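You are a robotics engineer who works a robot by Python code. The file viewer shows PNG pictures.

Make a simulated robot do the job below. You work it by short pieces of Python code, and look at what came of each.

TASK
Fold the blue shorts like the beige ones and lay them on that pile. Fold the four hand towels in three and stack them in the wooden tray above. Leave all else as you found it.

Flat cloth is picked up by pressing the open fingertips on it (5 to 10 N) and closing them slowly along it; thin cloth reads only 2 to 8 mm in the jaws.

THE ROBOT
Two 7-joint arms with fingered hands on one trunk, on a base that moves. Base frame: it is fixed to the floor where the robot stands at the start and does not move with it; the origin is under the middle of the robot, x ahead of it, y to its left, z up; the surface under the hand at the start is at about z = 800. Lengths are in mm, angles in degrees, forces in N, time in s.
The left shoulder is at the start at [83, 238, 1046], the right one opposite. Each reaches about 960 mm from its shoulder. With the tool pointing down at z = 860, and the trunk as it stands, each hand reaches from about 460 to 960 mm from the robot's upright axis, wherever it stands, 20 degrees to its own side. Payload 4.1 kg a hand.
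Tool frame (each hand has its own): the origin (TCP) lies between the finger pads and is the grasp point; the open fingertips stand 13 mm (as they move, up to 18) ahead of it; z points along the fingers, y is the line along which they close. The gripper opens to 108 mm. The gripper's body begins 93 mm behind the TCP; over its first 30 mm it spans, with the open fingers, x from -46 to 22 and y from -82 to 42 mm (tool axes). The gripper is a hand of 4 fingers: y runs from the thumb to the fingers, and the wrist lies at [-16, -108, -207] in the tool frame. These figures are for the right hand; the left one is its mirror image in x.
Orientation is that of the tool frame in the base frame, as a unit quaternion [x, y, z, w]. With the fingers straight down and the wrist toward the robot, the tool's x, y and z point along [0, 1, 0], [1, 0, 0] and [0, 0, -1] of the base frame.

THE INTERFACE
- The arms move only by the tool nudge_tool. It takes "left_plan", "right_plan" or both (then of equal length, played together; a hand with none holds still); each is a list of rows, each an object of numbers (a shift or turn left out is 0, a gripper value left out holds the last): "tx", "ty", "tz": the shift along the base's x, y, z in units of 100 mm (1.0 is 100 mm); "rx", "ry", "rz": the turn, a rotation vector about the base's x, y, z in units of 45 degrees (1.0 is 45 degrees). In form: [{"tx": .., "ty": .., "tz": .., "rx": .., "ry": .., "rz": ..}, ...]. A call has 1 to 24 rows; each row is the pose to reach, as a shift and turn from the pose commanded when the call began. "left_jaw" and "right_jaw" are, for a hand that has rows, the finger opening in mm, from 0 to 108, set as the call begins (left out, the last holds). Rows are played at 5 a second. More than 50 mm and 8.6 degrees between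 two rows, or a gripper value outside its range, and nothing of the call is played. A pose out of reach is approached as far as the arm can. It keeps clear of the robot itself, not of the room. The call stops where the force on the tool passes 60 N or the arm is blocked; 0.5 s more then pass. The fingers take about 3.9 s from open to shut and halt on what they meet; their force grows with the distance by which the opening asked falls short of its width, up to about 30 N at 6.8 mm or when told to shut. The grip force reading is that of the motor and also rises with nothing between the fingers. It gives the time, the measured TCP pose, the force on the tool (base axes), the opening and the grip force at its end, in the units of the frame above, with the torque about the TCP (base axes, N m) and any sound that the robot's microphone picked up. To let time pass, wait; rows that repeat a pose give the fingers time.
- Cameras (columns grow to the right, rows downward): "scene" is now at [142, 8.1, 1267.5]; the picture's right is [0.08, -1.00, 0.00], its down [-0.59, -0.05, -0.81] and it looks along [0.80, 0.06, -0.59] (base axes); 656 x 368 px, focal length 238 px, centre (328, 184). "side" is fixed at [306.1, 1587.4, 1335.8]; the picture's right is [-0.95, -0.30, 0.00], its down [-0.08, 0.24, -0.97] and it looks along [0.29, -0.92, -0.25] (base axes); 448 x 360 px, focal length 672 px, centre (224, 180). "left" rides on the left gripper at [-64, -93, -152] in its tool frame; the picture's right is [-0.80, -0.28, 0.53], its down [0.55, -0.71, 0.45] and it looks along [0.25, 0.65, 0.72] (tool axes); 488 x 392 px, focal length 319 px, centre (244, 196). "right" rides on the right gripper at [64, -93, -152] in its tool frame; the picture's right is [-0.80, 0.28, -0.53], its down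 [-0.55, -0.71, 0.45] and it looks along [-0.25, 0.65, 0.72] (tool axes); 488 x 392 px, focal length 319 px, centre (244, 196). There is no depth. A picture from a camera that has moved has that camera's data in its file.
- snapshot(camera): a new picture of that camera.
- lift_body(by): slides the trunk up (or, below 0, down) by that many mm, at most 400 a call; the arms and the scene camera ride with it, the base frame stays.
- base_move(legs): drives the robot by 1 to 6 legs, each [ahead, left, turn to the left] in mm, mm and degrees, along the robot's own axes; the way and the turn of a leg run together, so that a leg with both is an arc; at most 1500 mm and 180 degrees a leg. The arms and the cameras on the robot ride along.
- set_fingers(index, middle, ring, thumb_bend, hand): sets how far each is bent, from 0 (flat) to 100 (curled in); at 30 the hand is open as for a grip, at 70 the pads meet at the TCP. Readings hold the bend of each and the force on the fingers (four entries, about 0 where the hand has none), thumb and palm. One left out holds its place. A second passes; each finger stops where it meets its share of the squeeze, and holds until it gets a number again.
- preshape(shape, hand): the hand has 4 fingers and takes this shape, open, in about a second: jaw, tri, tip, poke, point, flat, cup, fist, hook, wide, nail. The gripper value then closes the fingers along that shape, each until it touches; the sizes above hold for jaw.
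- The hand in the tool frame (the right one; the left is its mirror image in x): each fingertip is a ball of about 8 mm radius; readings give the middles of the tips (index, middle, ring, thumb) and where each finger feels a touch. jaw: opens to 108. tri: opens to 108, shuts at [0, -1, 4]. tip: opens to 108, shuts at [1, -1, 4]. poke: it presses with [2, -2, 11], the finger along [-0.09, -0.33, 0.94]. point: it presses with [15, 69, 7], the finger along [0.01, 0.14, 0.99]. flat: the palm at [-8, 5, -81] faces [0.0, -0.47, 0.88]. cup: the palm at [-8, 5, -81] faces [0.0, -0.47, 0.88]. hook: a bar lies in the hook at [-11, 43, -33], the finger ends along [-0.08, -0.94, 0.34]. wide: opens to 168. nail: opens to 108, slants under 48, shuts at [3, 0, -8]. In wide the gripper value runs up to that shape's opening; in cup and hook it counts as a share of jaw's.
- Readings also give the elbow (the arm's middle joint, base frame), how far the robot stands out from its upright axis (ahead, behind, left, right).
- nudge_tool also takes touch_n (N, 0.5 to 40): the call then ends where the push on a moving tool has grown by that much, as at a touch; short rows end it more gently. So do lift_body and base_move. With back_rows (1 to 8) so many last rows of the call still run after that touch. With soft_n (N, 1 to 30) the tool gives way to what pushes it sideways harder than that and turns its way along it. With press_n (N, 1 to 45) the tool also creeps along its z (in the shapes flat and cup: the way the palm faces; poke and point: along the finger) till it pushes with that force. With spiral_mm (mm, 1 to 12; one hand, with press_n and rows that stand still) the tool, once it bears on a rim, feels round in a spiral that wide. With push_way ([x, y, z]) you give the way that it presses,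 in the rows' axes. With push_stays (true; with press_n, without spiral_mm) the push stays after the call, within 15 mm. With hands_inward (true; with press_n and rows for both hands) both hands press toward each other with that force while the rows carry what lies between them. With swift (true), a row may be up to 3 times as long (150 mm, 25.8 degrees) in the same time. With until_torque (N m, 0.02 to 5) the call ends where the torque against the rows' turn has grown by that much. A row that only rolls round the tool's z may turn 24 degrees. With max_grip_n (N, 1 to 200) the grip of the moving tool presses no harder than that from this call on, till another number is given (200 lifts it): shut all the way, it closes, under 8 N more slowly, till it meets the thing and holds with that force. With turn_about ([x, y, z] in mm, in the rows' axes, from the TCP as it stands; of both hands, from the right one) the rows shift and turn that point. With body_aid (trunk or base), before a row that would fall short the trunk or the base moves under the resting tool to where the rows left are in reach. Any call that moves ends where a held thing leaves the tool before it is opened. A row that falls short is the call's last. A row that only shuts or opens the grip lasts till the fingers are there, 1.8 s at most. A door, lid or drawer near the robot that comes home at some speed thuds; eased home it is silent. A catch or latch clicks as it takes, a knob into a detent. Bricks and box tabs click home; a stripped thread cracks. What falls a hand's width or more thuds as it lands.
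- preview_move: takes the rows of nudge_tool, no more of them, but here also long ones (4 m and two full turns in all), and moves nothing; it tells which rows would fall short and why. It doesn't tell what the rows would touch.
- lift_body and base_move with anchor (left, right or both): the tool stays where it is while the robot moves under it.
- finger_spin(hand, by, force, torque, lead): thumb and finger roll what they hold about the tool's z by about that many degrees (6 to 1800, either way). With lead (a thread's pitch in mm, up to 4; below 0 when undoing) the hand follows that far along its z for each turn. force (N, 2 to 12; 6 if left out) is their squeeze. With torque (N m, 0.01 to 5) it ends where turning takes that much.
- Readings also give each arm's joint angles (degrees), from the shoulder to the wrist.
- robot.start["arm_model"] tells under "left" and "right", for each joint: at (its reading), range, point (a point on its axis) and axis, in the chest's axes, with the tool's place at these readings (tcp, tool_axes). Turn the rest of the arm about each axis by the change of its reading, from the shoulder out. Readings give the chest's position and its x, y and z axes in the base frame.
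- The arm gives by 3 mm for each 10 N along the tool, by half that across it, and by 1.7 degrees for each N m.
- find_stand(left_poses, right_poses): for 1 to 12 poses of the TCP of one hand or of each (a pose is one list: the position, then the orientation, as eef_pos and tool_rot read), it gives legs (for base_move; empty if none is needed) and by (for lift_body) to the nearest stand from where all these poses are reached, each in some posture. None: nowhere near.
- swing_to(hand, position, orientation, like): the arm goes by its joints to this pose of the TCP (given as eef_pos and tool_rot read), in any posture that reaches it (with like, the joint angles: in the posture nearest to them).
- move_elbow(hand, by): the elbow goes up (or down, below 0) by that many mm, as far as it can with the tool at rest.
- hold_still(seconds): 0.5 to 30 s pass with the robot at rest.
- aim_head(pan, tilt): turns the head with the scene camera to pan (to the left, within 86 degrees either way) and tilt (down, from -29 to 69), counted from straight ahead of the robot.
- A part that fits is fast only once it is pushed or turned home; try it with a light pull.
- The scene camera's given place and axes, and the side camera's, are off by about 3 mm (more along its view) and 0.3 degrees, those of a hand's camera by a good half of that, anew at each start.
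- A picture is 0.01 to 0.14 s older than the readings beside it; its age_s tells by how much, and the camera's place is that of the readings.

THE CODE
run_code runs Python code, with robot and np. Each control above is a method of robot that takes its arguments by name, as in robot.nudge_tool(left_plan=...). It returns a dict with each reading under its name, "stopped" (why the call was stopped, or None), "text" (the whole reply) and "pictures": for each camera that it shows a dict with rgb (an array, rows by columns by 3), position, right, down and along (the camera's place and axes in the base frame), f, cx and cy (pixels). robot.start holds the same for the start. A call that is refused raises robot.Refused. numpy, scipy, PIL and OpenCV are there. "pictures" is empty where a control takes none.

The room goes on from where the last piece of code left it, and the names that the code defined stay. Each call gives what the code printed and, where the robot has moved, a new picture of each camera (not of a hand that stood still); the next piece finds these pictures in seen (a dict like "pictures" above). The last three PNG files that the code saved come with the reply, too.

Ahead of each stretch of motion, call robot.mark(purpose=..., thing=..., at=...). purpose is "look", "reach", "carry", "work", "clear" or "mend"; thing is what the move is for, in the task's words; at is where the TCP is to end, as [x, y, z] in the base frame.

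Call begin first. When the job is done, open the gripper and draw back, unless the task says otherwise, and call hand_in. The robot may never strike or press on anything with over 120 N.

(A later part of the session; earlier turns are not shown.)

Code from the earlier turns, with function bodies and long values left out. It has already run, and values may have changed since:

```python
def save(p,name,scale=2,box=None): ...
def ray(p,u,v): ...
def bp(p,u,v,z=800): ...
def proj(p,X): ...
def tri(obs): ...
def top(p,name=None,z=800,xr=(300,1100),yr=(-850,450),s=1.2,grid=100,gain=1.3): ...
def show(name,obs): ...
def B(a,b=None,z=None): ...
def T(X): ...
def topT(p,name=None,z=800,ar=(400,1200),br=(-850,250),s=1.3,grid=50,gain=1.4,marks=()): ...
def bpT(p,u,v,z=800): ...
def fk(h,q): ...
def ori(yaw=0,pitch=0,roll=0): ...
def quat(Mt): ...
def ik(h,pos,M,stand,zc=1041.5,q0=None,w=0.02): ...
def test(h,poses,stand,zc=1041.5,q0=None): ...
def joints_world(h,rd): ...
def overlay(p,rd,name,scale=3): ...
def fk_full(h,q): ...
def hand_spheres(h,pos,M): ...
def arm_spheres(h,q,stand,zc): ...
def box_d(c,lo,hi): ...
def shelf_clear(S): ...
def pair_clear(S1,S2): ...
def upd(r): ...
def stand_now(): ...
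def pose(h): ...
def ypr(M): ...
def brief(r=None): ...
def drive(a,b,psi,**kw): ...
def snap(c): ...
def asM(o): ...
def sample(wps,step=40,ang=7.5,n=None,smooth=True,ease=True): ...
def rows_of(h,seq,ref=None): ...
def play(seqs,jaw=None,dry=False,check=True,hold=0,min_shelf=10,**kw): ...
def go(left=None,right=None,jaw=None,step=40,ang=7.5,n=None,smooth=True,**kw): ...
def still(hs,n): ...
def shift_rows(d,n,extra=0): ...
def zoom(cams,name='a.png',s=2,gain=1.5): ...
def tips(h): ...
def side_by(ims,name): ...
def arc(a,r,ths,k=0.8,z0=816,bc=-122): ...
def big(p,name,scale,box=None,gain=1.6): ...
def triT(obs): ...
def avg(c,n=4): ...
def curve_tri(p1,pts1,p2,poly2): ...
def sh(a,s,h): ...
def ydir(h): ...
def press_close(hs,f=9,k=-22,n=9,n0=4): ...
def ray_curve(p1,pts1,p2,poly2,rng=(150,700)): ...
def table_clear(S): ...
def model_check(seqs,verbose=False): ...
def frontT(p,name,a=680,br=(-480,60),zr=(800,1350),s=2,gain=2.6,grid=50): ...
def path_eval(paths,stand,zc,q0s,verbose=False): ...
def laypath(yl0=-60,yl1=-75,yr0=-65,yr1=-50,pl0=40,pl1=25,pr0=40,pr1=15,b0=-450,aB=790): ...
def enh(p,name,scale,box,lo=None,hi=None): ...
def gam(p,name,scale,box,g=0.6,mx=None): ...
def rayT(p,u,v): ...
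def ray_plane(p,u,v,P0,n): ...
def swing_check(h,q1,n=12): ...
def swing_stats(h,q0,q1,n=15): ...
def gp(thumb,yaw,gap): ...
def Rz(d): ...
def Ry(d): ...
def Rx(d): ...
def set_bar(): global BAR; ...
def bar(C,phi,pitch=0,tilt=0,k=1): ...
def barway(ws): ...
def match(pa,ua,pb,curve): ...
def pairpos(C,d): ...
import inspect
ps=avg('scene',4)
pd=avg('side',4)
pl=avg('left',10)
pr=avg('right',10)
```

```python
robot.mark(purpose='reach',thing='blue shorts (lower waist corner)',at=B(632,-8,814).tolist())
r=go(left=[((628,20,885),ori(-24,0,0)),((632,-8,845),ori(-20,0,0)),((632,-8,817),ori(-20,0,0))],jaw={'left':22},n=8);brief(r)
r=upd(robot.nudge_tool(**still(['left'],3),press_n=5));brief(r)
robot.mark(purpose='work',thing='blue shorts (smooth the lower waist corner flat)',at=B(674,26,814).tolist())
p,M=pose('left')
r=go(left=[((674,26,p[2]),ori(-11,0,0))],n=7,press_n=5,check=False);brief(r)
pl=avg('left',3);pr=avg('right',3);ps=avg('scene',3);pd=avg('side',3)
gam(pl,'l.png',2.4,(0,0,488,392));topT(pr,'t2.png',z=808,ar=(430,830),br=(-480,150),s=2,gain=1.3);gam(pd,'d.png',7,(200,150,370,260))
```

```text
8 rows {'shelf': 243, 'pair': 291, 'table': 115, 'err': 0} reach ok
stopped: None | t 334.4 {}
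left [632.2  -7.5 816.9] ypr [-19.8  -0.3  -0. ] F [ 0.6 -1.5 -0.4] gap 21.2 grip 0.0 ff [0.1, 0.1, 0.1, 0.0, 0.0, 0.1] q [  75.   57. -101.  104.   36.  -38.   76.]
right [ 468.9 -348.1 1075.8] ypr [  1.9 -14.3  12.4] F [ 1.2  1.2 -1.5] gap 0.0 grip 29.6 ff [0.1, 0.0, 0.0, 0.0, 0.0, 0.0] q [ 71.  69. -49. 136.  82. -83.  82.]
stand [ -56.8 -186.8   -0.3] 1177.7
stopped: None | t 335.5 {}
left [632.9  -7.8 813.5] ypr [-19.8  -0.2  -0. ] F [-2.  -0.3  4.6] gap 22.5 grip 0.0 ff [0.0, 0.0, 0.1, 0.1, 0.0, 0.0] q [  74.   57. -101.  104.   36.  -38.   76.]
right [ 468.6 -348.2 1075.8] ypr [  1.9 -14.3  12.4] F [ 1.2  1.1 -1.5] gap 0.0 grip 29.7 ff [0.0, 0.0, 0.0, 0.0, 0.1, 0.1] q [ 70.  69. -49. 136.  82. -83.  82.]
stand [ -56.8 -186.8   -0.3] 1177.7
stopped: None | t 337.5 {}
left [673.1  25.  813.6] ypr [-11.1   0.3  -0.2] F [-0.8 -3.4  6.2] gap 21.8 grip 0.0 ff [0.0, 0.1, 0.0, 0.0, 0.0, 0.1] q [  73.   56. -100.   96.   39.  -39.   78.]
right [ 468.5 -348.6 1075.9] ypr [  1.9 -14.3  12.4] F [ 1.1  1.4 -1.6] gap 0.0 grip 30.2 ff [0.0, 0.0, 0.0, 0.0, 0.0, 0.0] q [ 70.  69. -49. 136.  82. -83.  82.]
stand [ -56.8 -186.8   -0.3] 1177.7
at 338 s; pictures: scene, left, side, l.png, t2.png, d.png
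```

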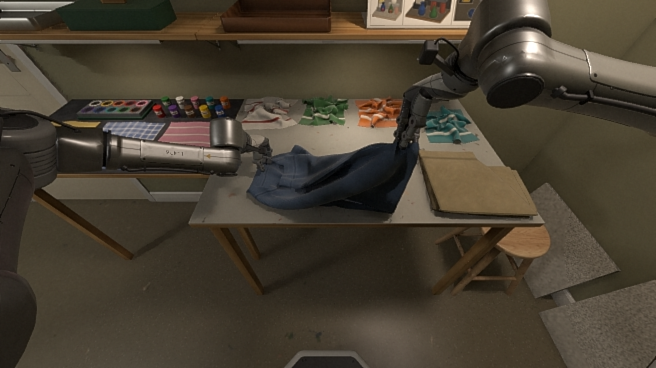

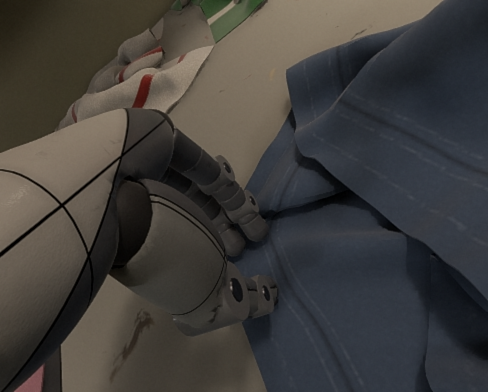

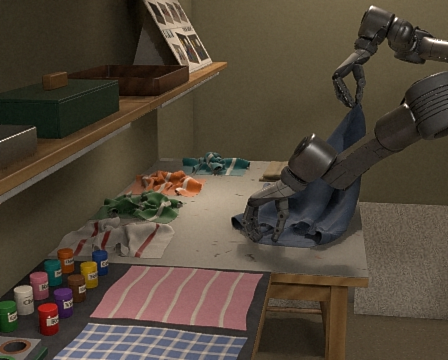

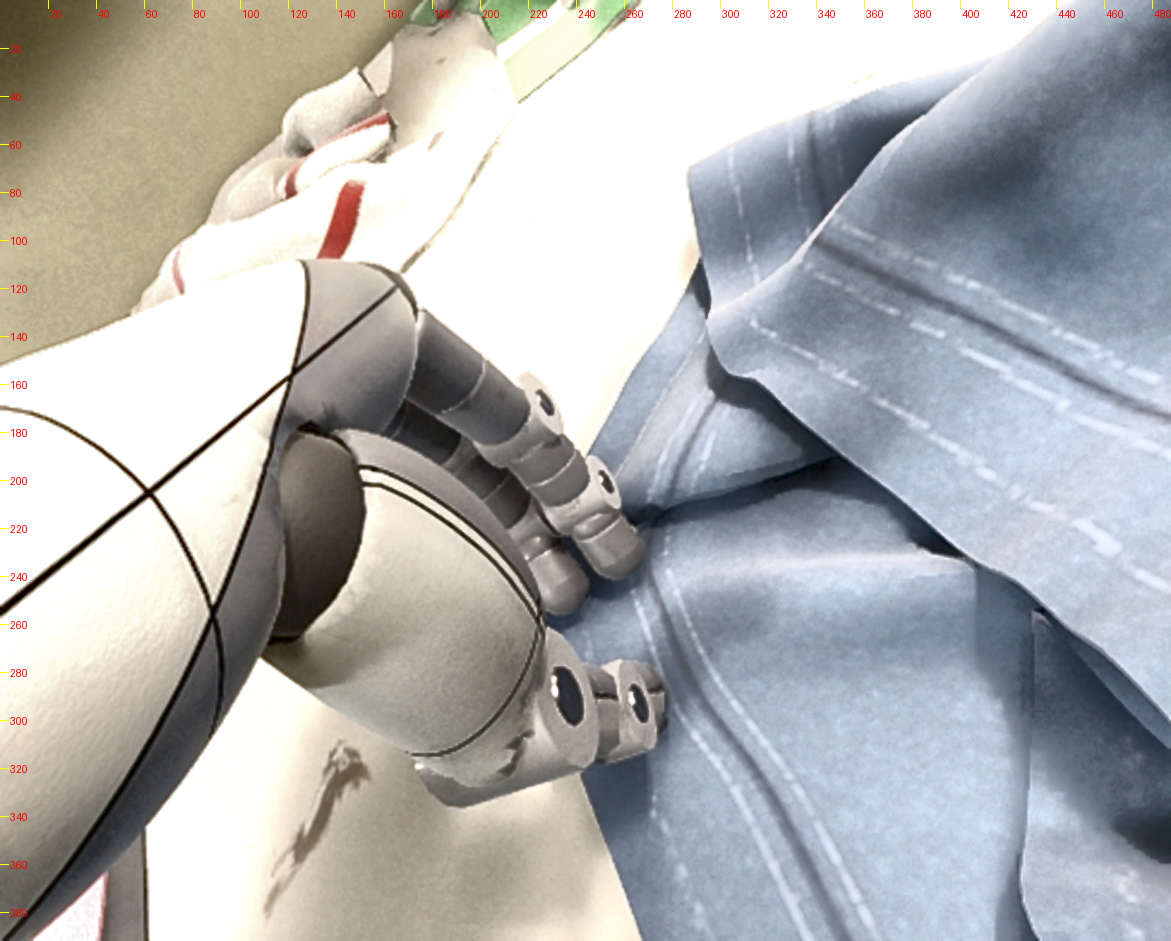

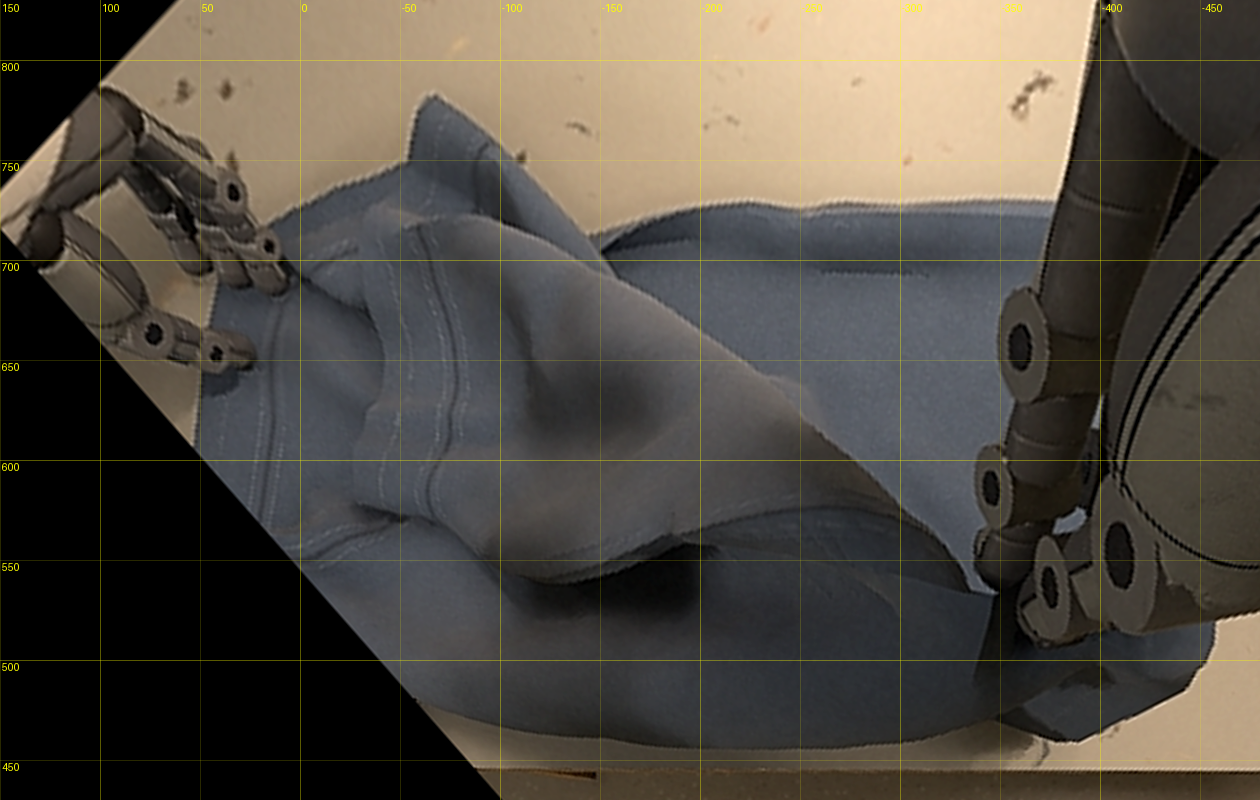

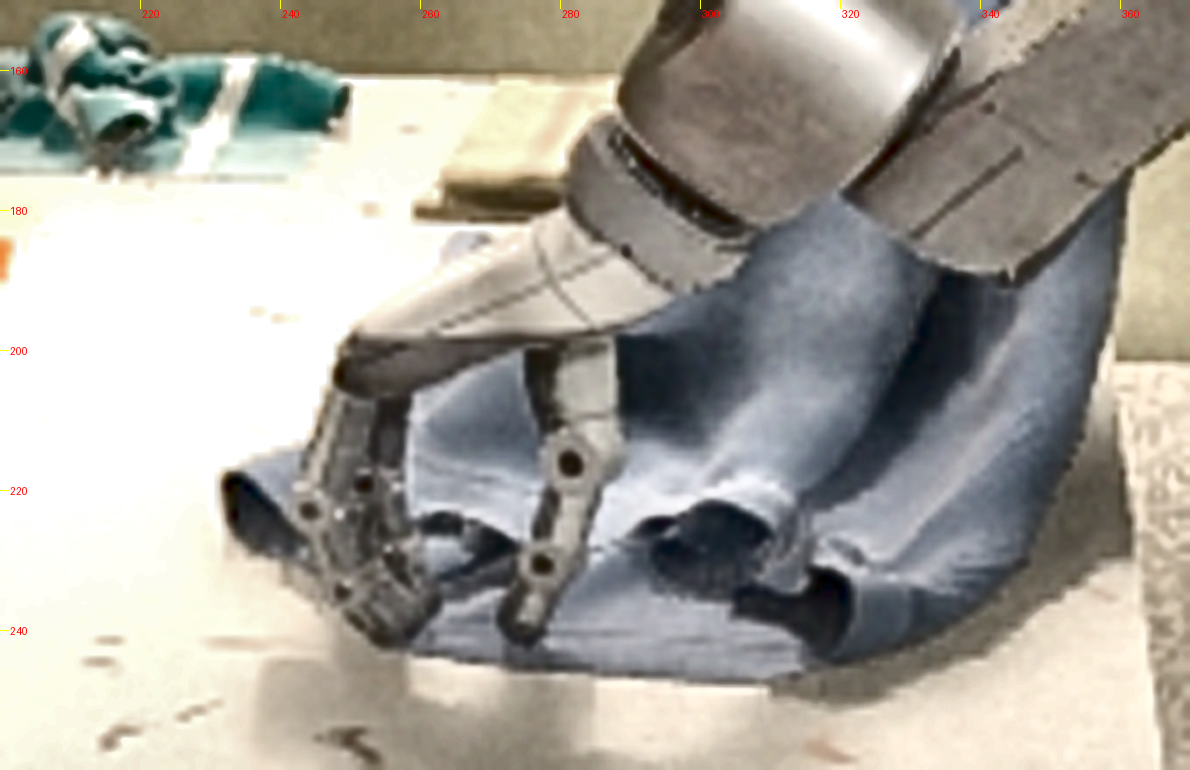

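```python
robot.mark(purpose='reach',thing='blue shorts (upper waist corner)',at=B(572,-45,835).tolist())
r=go(left=[((672,25,850),ori(-12,0,0)),((625,5,880),ori(-18,0,0)),((572,-15,885),ori(-25,0,0))],
     right=[((469,-350,1085),None),((469,-354,1098),None),((470,-358,1110),None)],jaw={'left':40},n=8);brief(r)
pl=avg('left',4);pr=avg('right',4);ps=avg('scene',4);pd=avg('side',4)
gam(pl,'l.png',2.4,(0,0,488,392));gam(pr,'r.png',4,(0,50,280,330));gam(pd,'d.png',7,(200,150,370,260))
```

```text
8 rows {'shelf': 237, 'pair': 293, 'table': 148, 'err': 0} reach ok
stopped: None | t 340.5 {}
left [572.5 -13.1 882.8] ypr [-24.6  -0.1   0.4] F [ 1.2 -0.3 -0.7] gap 40.7 grip 0.2 ff [0.0, 0.1, 0.0, 0.0, 0.0, 0.0] q [  79.   66. -100.  120.   38.  -43.   74.]
right [ 470.  -356.2 1109.9] ypr [  2.  -14.3  12.4] F [ 0.2  1.1 -2.8] gap 0.0 grip 29.3 ff [0.0, 0.1, 0.0, 0.1, 0.1, 0.0] q [ 74.  71. -47. 134.  87. -85.  80.]
stand [ -56.8 -186.8   -0.3] 1178.8
at 341 s; pictures: scene, right, left, side, l.png, r.png, d.png
```

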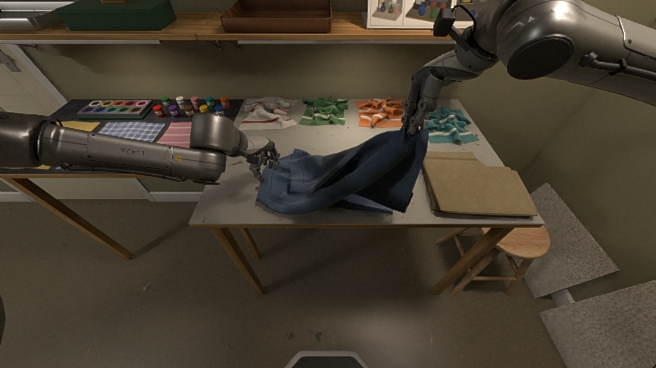

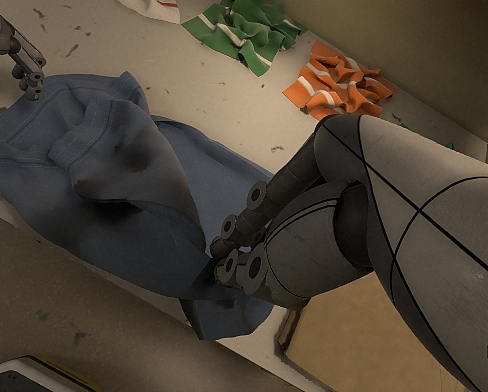

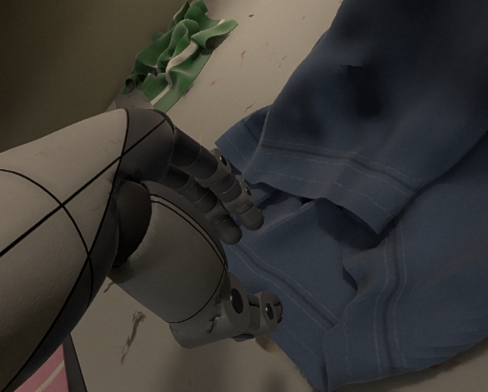

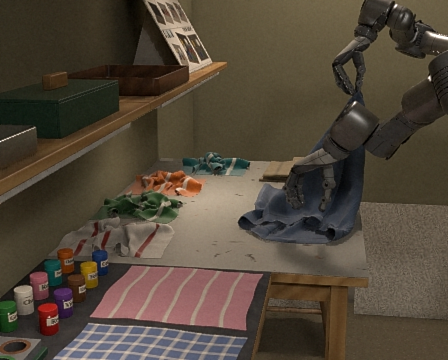

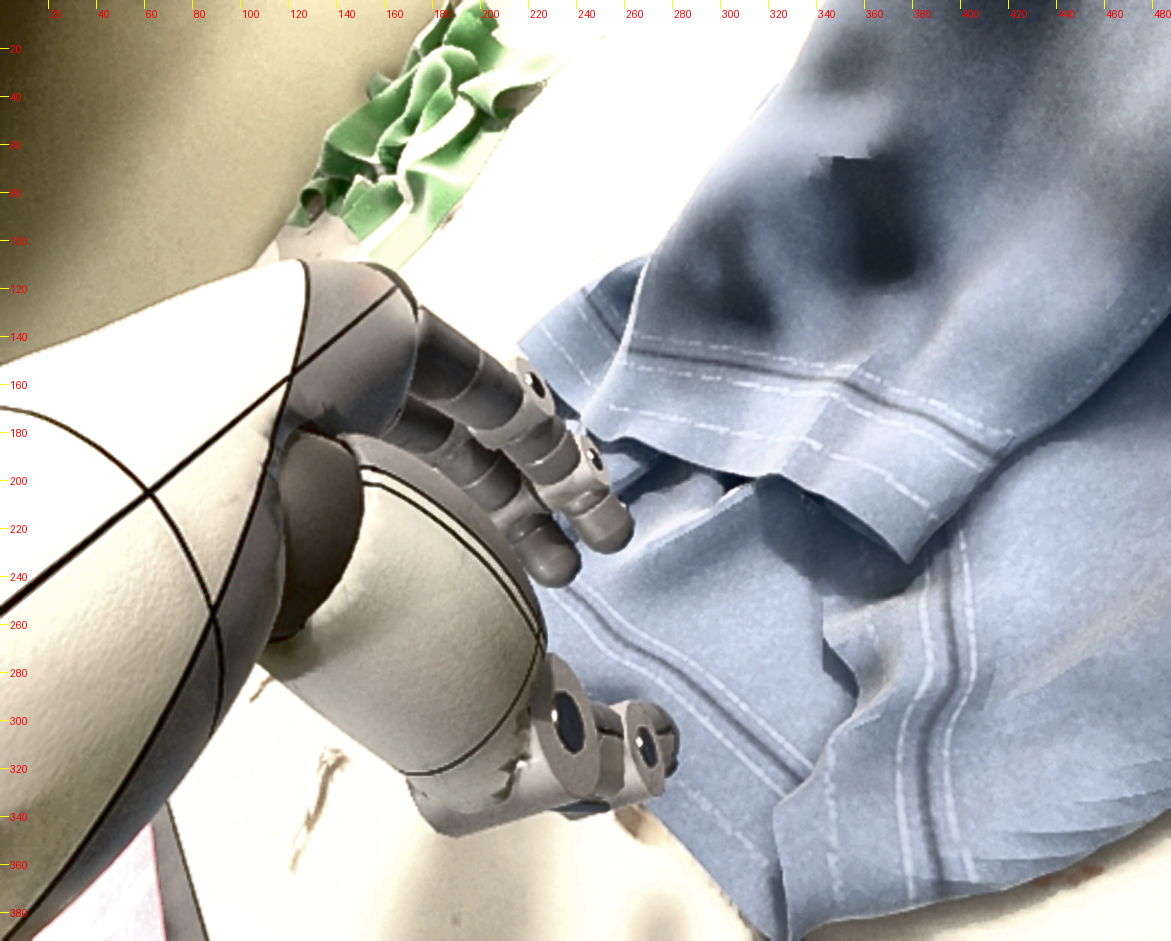

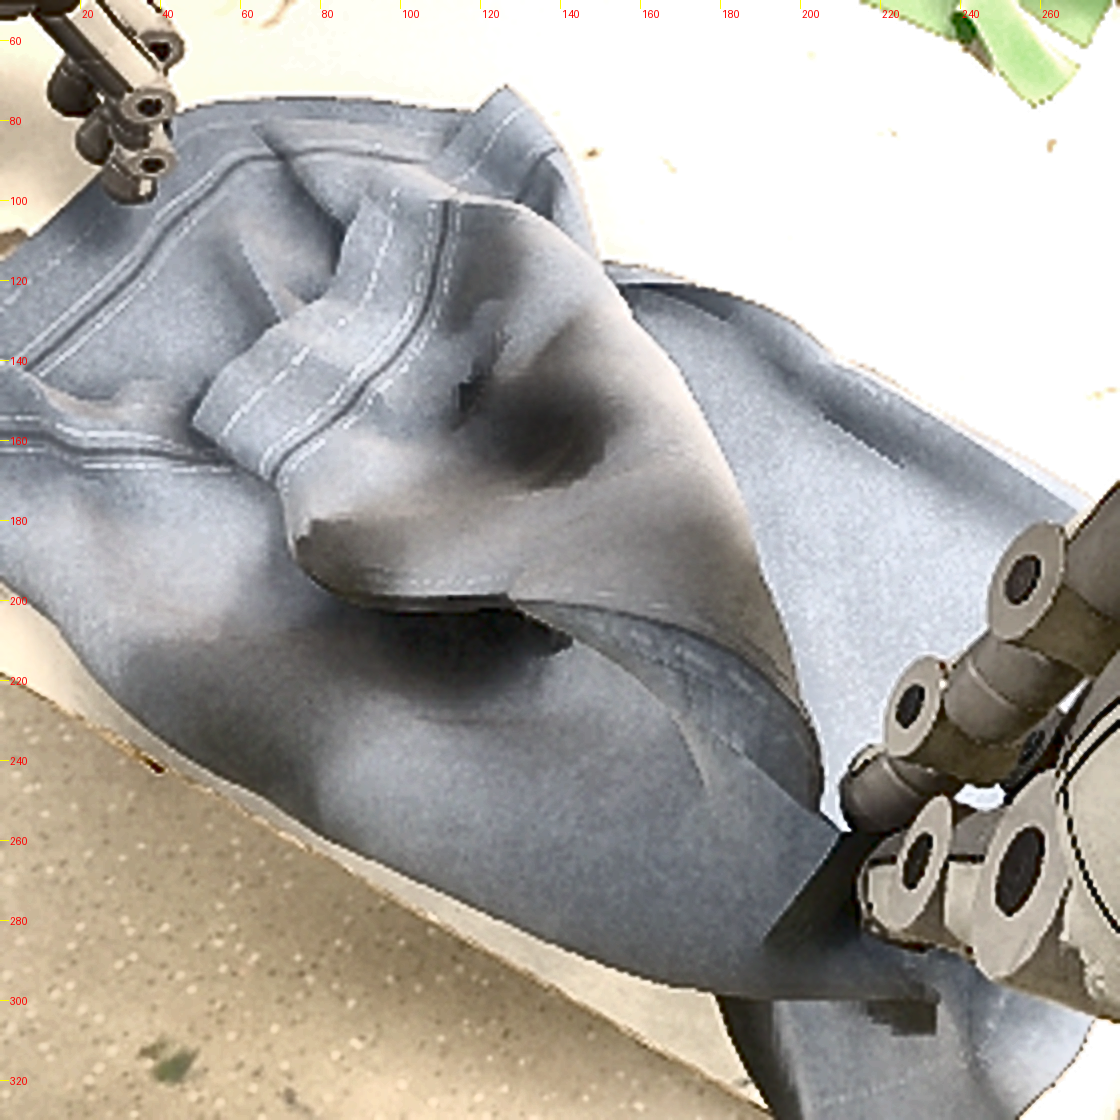

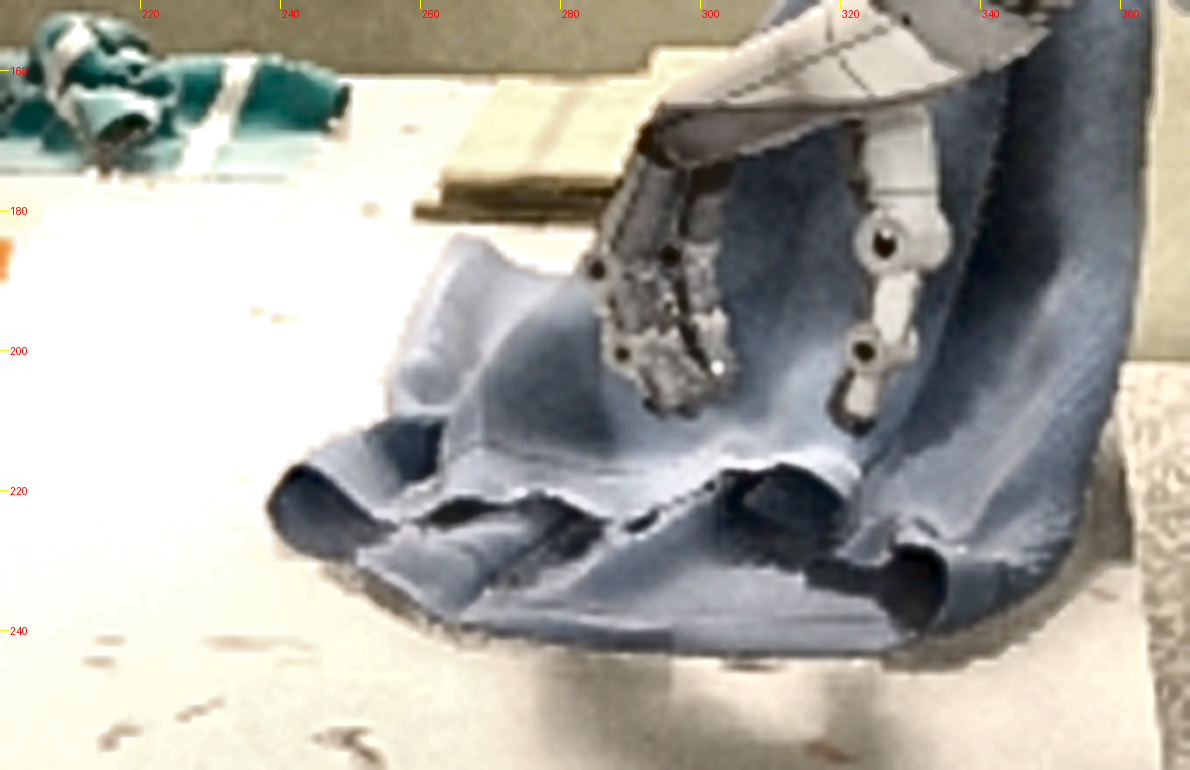

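```python
gam(pl,'l.png',6,(280,120,470,300))
topT(pr,'t2.png',z=808,ar=(430,830),br=(-480,150),s=2,gain=1.3)
gam(ps,'s.png',6,(235,120,435,230))
for nm,obs in dict(loop=[(pl,378,234),(pr,48,156),(pd,321,222)],loopseam=[(pl,415,192),(pr,68,168)],top=[(pl,330,199),(pr,58,140)],ridge=[(pl,352,160),(pr,86,153)],sf=[(pl,343,249),(pr,40,146),(pd,314,231)]).items():
    print(nm,triT(obs))
print(tips('left'))
```

```text
loop (array([548.3, -75.8, 820.2]), [array([-3.3, -1. ]), array([0.2, 0.7]), array([0.5, 0.1])])
loopseam (array([ 544. , -111.5,  825.2]), [array([-4.6, -2. ]), array([-1. ,  1.8])])
top (array([574.6, -77.9, 840.9]), [array([5.5, 1.8]), array([ 0.6, -2.6])])
ridge (array([ 584.6, -114.5,  829.5]), [array([7.3, 2.1]), array([ 0.9, -3.5])])
sf (array([563.6, -51.9, 806.5]), [array([-1. ,  6.4]), array([ 4. , -0.3]), array([ 0.9, -0.9])])
[[594.1 -32.  879.3]
 [602.4 -15.6 879.2]
 [609.5   0.4 882.9]
 [547.5   0.2 880.3]]
at 341 s; pictures: l.png, t2.png, s.png
```

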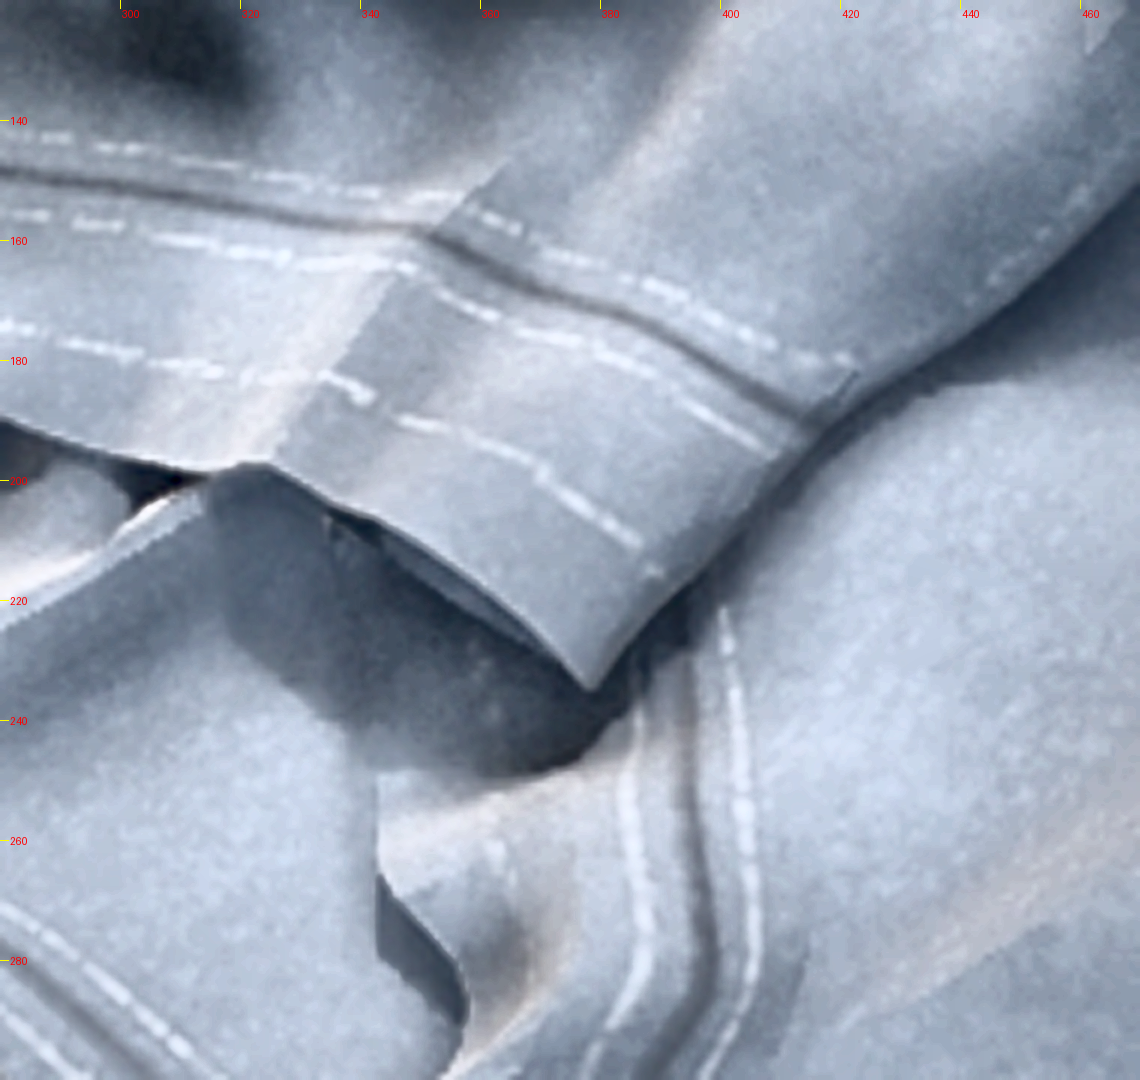

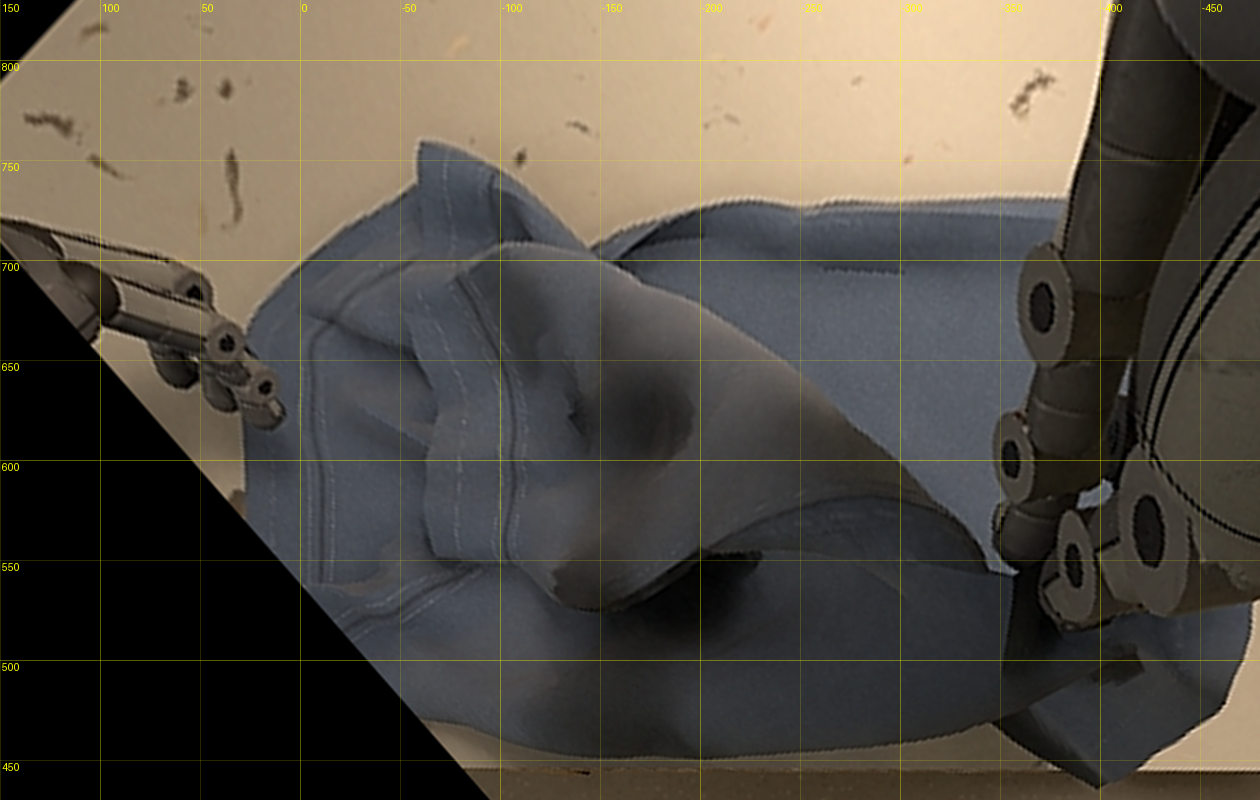

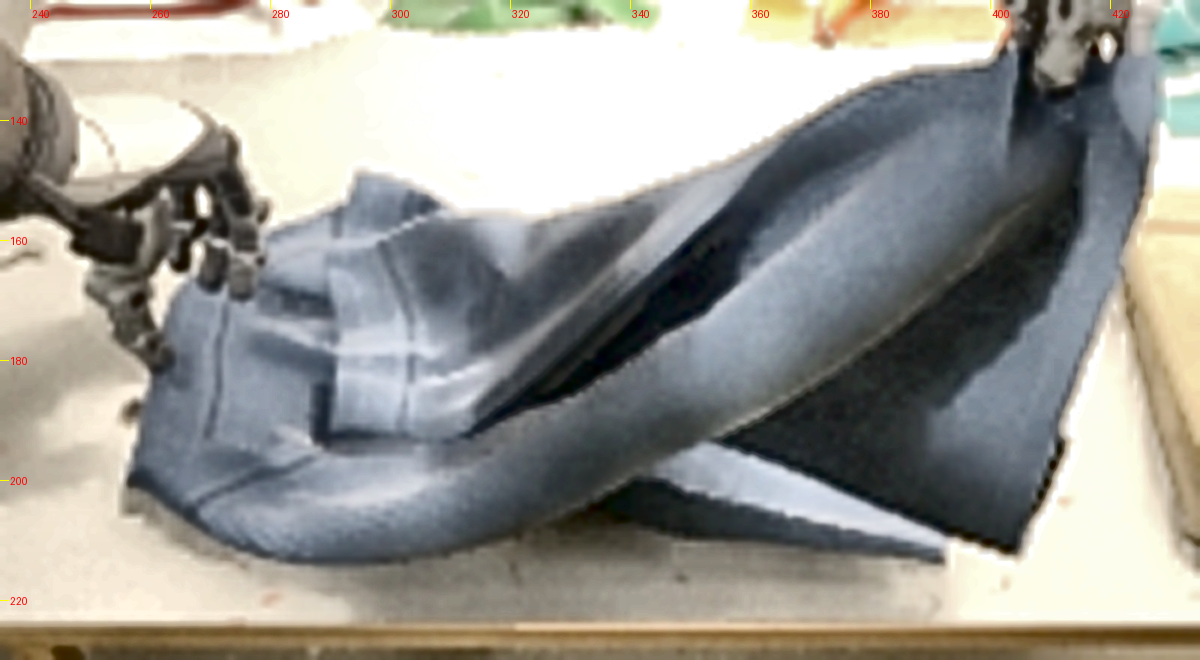

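```python
print('tips px',np.round(proj(pl,np.array([B(*t) for t in tips('left')])),1))
gam(pl,'l.png',6,(340,90,488,300))
gam(pr,'r.png',9,(20,130,150,230))
gam(pd,'d.png',14,(285,185,365,250))
```

```text
tips px [[248.7 219.5]
 [226.  233.8]
 [202.1 245.9]
 [263.8 308.4]]
at 341 s; pictures: l.png, r.png, d.png
```

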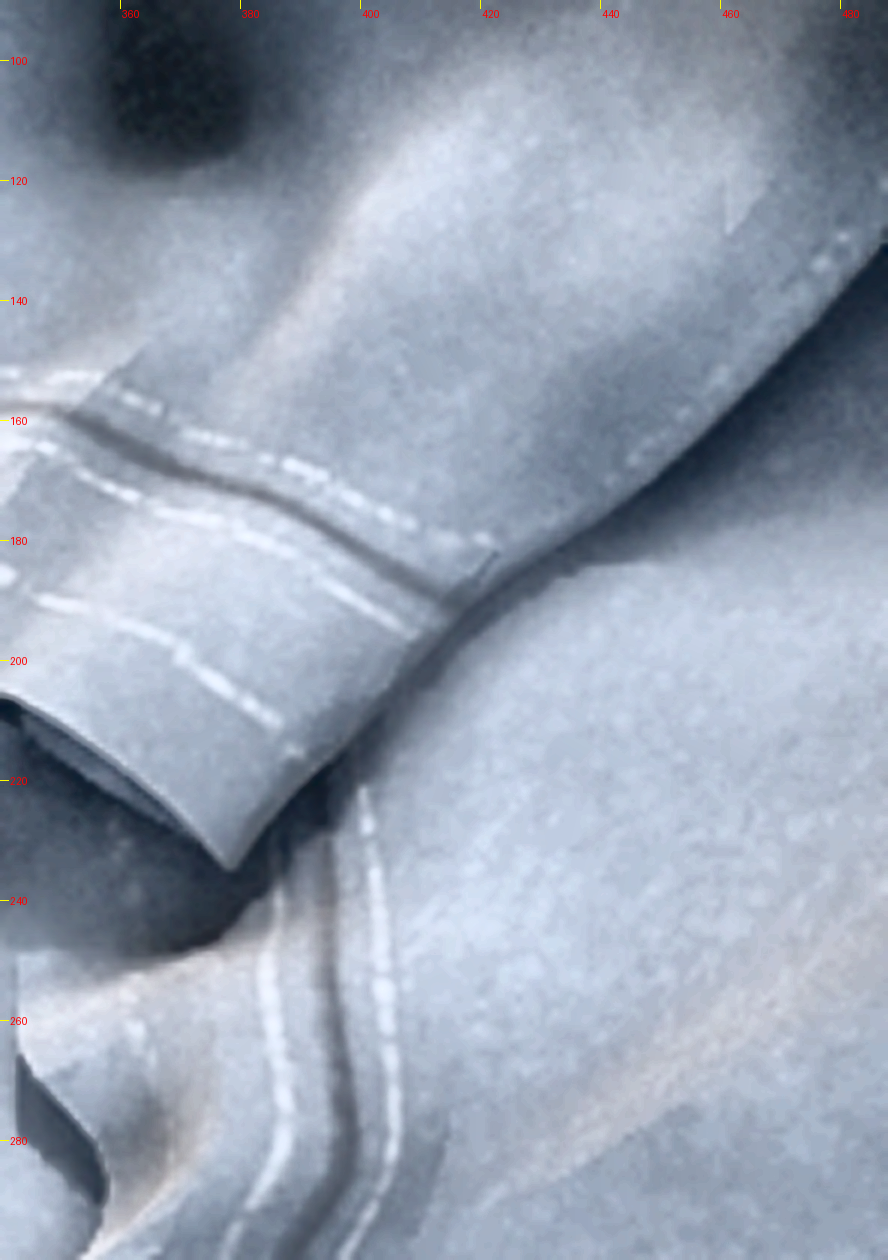

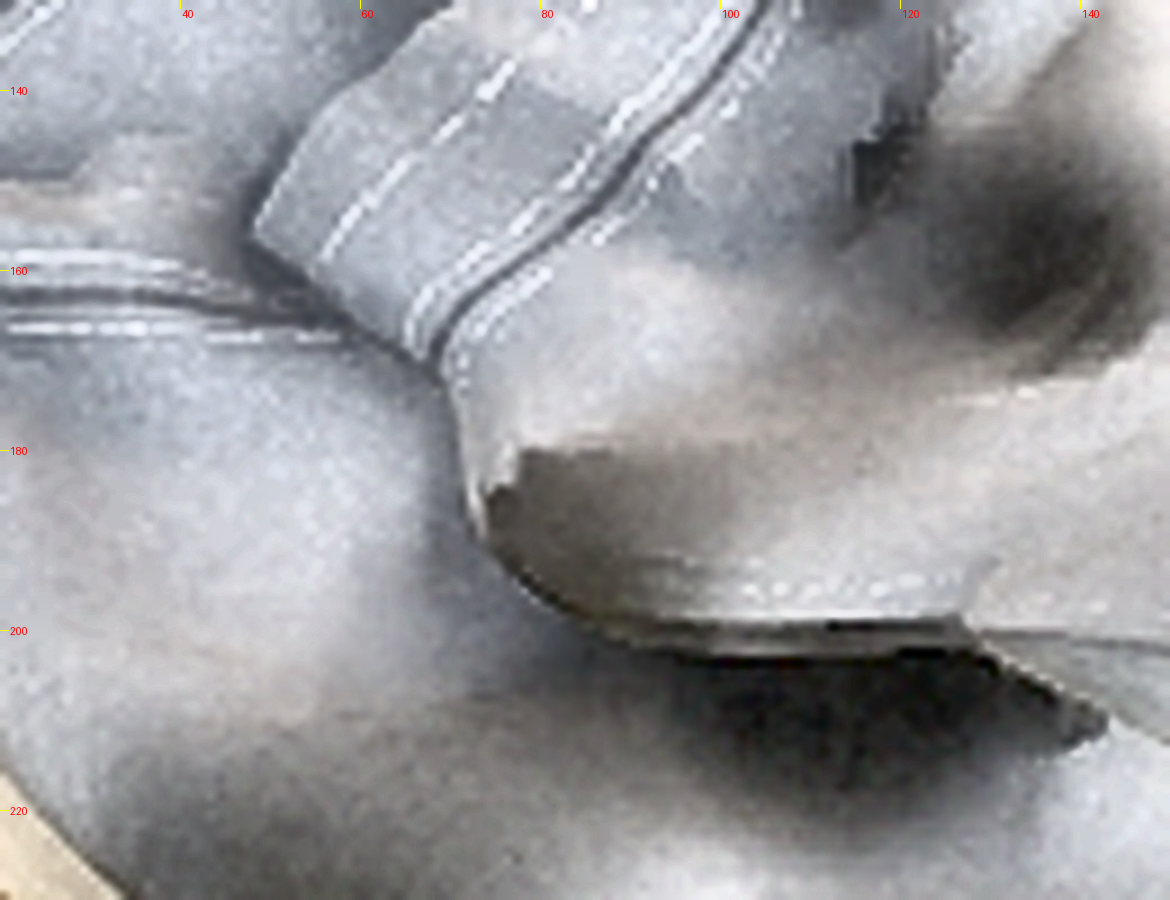

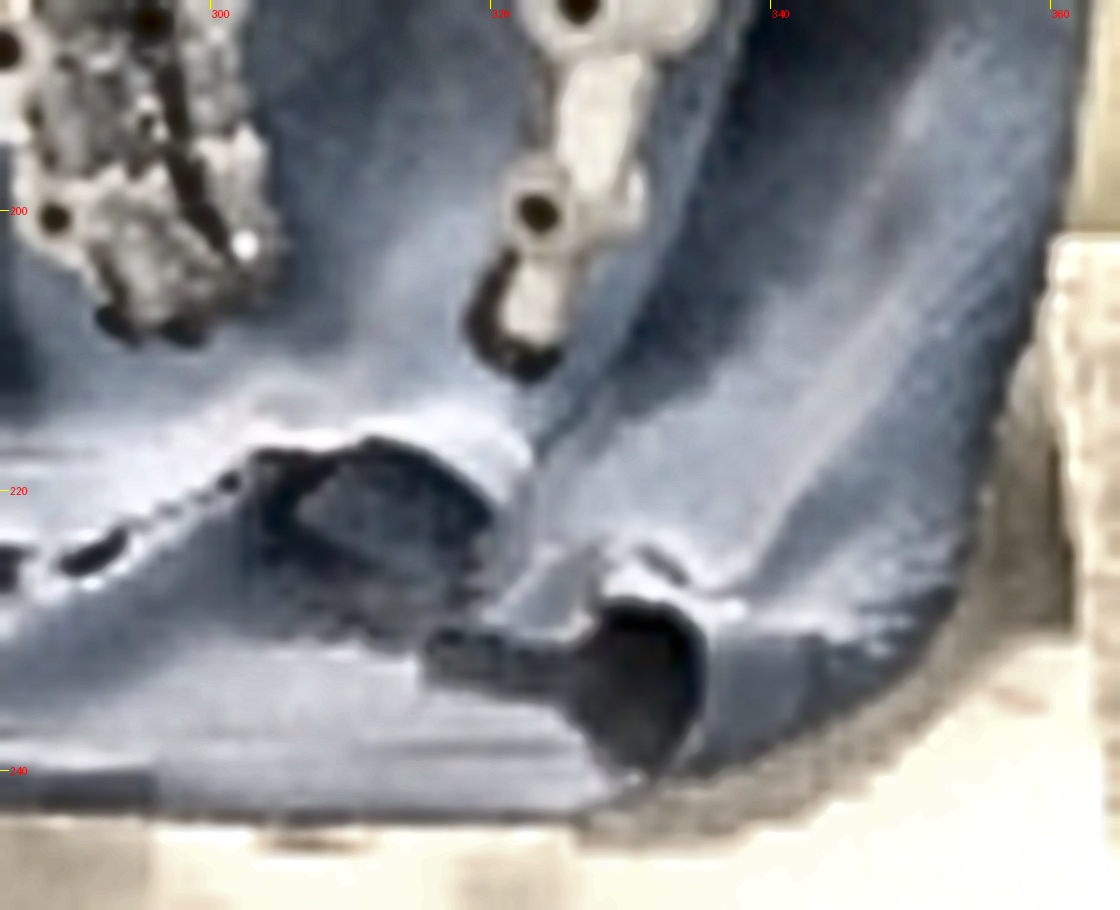

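```python
print('R tips px',np.round(proj(pr,np.array([B(*t) for t in tips('right')])),1))
_snap0=lambda c: robot.snapshot(camera=c)['pictures'][c]
def snap(c):
    p=dict(_snap0(c))
    if c=='left': p['cx']=p['cx']+4.0
    return p
pl['cx']=248.0
print(triT([(pl,378,234),(pr,48,156),(pd,321,222)]),triT([(pl,415,191),(pr,68,169)]))
cur=[(48,156),(68,169),(72,186),(80,196),(95,201),(127,202)]
for u in [(398,211),(440,176),(460,157),(480,137)]: print('nose',u,match(pl,u,pr,cur))
cur=[(0,158),(10,160),(20,162),(40,163),(58,166)]
for u in [(394,232),(395,255),(397,280),(388,320)]: print('low',u,match(pl,u,pr,cur))
cur=[(68,169),(72,163),(86,153),(92,146),(103,133),(108,120),(111,101)]
for u in [(400,182),(385,172),(365,166),(352,159),(320,154),(280,148)]: print('topseam',u,match(pl,u,pr,cur))
gam(pr,'r.png',6,(190,210,290,310))
```

```text
R tips px [[223.1 250.1]
 [253.5 270.8]
 [275.9 284.6]
 [231.2 273. ]]
(array([549. , -75. , 820.3]), [array([-0.9, -0.6]), array([0.1, 0. ]), array([0.3, 0.1])]) (array([ 544.9, -111.5,  824.1]), [array([-1.8, -0.7]), array([-0.4,  0.7])])
nose (398, 211) (np.float64(0.0), array([550. , -97.9, 811.6]), array([ 63.8, 166.3]))
nose (440, 176) (np.float64(0.14142135623730953), array([ 575. , -174.8,  717.1]), array([123.6, 201.9]))
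nose (460, 157) (np.float64(0.1), array([ 553.5, -174.8,  765.6]), array([113.5, 201.6]))
nose (480, 137) (np.float64(0.14142135623730953), array([ 538.2, -175.2,  801.2]), array([105.1, 201.3]))
low (394, 232) (np.float64(0.0), array([546. , -84.7, 805.5]), array([ 55.2, 165.5]))
low (395, 255) (np.float64(0.17320508075688776), array([531.7, -68.8, 819.4]), array([ 35.8, 162.8]))
low (397, 280) (np.float64(0.0), array([521. , -55.6, 823.7]), array([ 21.1, 162.1]))
low (388, 320) (np.float64(0.14142135623730953), array([512.4, -33. , 823.3]), array([  2.1, 158.4]))
topseam (400, 182) (np.float64(0.14142135623730953), array([ 553.8, -111.7,  828.2]), array([ 71.4, 163.9]))
topseam (385, 172) (np.float64(0.14142135623730953), array([ 566.6, -114.1,  828.7]), array([ 78.6, 158.3]))
topseam (365, 166) (np.float64(0.0), array([ 584.9, -114.4,  823.9]), array([ 87.6, 151.2]))
topseam (352, 159) (np.float64(0.14142135623730953), array([ 596.4, -114.9,  825.9]), array([ 92.6, 145.3]))
topseam (320, 154) (np.float64(0.24494897427831783), array([ 628.6, -110.2,  820.9]), array([103.8, 130.9]))
topseam (280, 148) (np.float64(0.45825756949558405), array([662.2, -97.6, 829.2]), array([109.6, 110. ]))
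at 341 s; pictures: r.png
```

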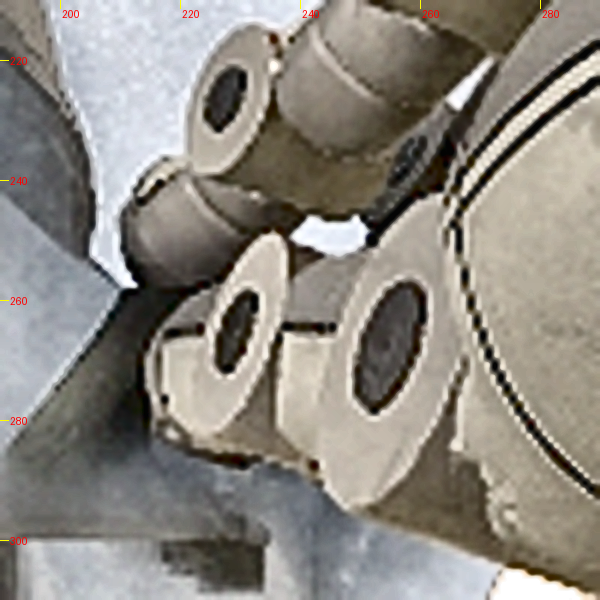

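```python
curS=[(290,193),(302,193),(310,192.5),(314,189),(320,184),(330,176),(340,168),(360,153)]
for u in [(398,211),(416,191),(440,176),(460,157),(480,137)]: print('L-S',u,match(pl,u,ps,curS))
curR=[(48,156),(68,169),(72,186),(80,196),(95,201),(127,201),(160,206)]
for u in [(323,218),(327,211),(330,205),(334,195),(336,186)]: print('D-R',u,match(pd,u,pr,curR),match(pd,u,ps,curS))
for u in [(72,186),(80,196),(95,201),(127,201)]: print('R-S',u,match(pr,u,ps,curS))
# near-side ridge
curS2=[(262,205),(285,206),(310,199),(330,190),(350,178),(380,157)]
for u in [(338,224),(343,212),(348,202),(352,192)]: print('ridge',u,match(pd,u,ps,curS2))
```

```text
L-S (398, 211) (np.float64(0.31622776601683794), array([548.2, -96.6, 816.4]), array([297.6, 193. ]))
L-S (416, 191) (np.float64(0.0), array([ 544. , -112.6,  821.8]), array([302.4, 193. ]))
L-S (440, 176) (np.float64(0.24494897427831783), array([ 531.3, -121.1,  837.9]), array([304.5, 192.8]))
L-S (460, 157) (np.float64(0.0), array([ 526.1, -133.1,  845.1]), array([308.3, 192.6]))
L-S (480, 137) (np.float64(0.14142135623730953), array([ 519.7, -141.5,  856.7]), array([310.8, 191.8]))
D-R (323, 218) (np.float64(0.14142135623730953), array([ 545.2, -111.4,  819.7]), array([ 68.4, 170.8])) (np.float64(0.0), array([ 545.1, -109.1,  820.4]), array([301.4, 193. ]))
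D-R (327, 211) (np.float64(0.1), array([ 535.7, -124.7,  834.4]), array([ 69.7, 176.2])) (np.float64(0.0), array([ 535.7, -128.1,  833.4]), array([307.1, 192.7]))
D-R (330, 205) (np.float64(0.17320508075688776), array([ 529. , -134. ,  847.9]), array([ 70.3, 178.8])) (np.float64(0.0), array([ 528.7, -140.5,  845.9]), array([310.8, 191.8]))
D-R (334, 195) (np.float64(0.14142135623730953), array([ 519.8, -148.1,  870.7]), array([ 71.2, 182.4])) (np.float64(0.14142135623730953), array([ 519.7, -152.1,  869.7]), array([314.3, 188.7]))
D-R (336, 186) (np.float64(0.1), array([ 515.4, -156.6,  892.3]), array([ 70.9, 181.5])) (np.float64(0.14142135623730953), array([ 515.2, -164.6,  890.1]), array([318.4, 185.3]))
R-S (72, 186) (np.float64(0.0), array([ 513.5, -157.3,  882.9]), array([315.9, 187.4]))
R-S (80, 196) (np.float64(0.1), array([ 489.8, -204.1,  963. ]), array([333.2, 173.5]))
R-S (95, 201) (np.float64(0.0), array([ 484. , -231.8, 1000.7]), array([345.3, 164.1]))
R-S (127, 201) (np.float64(0.0), array([ 492.3, -260.2, 1022.8]), array([357.9, 154.6]))
ridge (338, 224) (np.float64(0.14142135623730953), array([508. , -85.6, 814.2]), array([292.9, 203.8]))
ridge (343, 212) (np.float64(0.0), array([ 496.4, -108.5,  838.7]), array([299.5, 201.9]))
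ridge (348, 202) (np.float64(0.14142135623730953), array([ 484.8, -126. ,  860.2]), array([304.7, 200.5]))
ridge (352, 192) (np.float64(0.0), array([ 475.2, -145.2,  881.3]), array([311.1, 198.5]))
at 341 s; pictures: none, as the robot has not moved
```

```python
p,M=pose('left');th_off=M.T@(tips('left')[3]-p);print(th_off)
O=ori(3,28,-10)
def at_thumb(t,O=O): return np.array(t,float)-O@th_off
wps=[(at_thumb((516,-95,880)),ori(-2,24,-8)),(at_thumb((519,-122,850)),O),(at_thumb((521,-124,828)),O),(at_thumb((546,-124,825)),O)]
print([np.round(w[0]) for w in wps])
robot.mark(purpose='reach',thing='blue shorts (upper waist corner)',at=B(*wps[-1][0]).tolist())
r=go(left=wps[:3],n=9);r=go(left=wps[3:],n=4,check=False);brief(r);print(tips('left'))
pl=avg('left',4);pr=avg('right',4);ps=avg('scene',4);pd=avg('side',4)
gam(pl,'l.png',4,(160,130,420,392));gam(pr,'r.png',6,(0,90,180,250));gam(pd,'d.png',10,(270,170,370,250))
```

```text
[  1.7 -28.3   2.6]
[array([540., -93., 896.]), array([ 543., -120.,  866.]), array([ 545., -122.,  844.]), array([ 570., -122.,  841.])]
9 rows {'shelf': 319, 'pair': 207, 'table': 97, 'err': 0} reach ok
stopped: None | t 344.9 {}
left [ 570.1 -121.7  839.8] ypr [  2.9  28.1 -10.3] F [ 0.5 -1.8 -0.7] gap 40.7 grip 0.2 ff [0.0, 0.0, 0.1, 0.0, 0.1, 0.1] q [ 57.  43. -93. 116. -12. -82. 119.]
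right [ 470.1 -356.7 1109.8] ypr [  1.9 -14.2  12.4] F [ 0.5  1.3 -1.5] gap 0.0 grip 30.1 ff [0.0, 0.1, 0.0, 0.0, 0.1, 0.0] q [ 74.  71. -46. 134.  88. -85.  80.]
stand [ -56.8 -186.8   -0.3] 1177.1
[[ 596.3 -127.9  850.1]
 [ 596.  -108.6  847.9]
 [ 593.2  -90.9  847.9]
 [ 546.4 -124.1  824.1]]
at 345 s; pictures: scene, left, side, l.png, r.png, d.png
```

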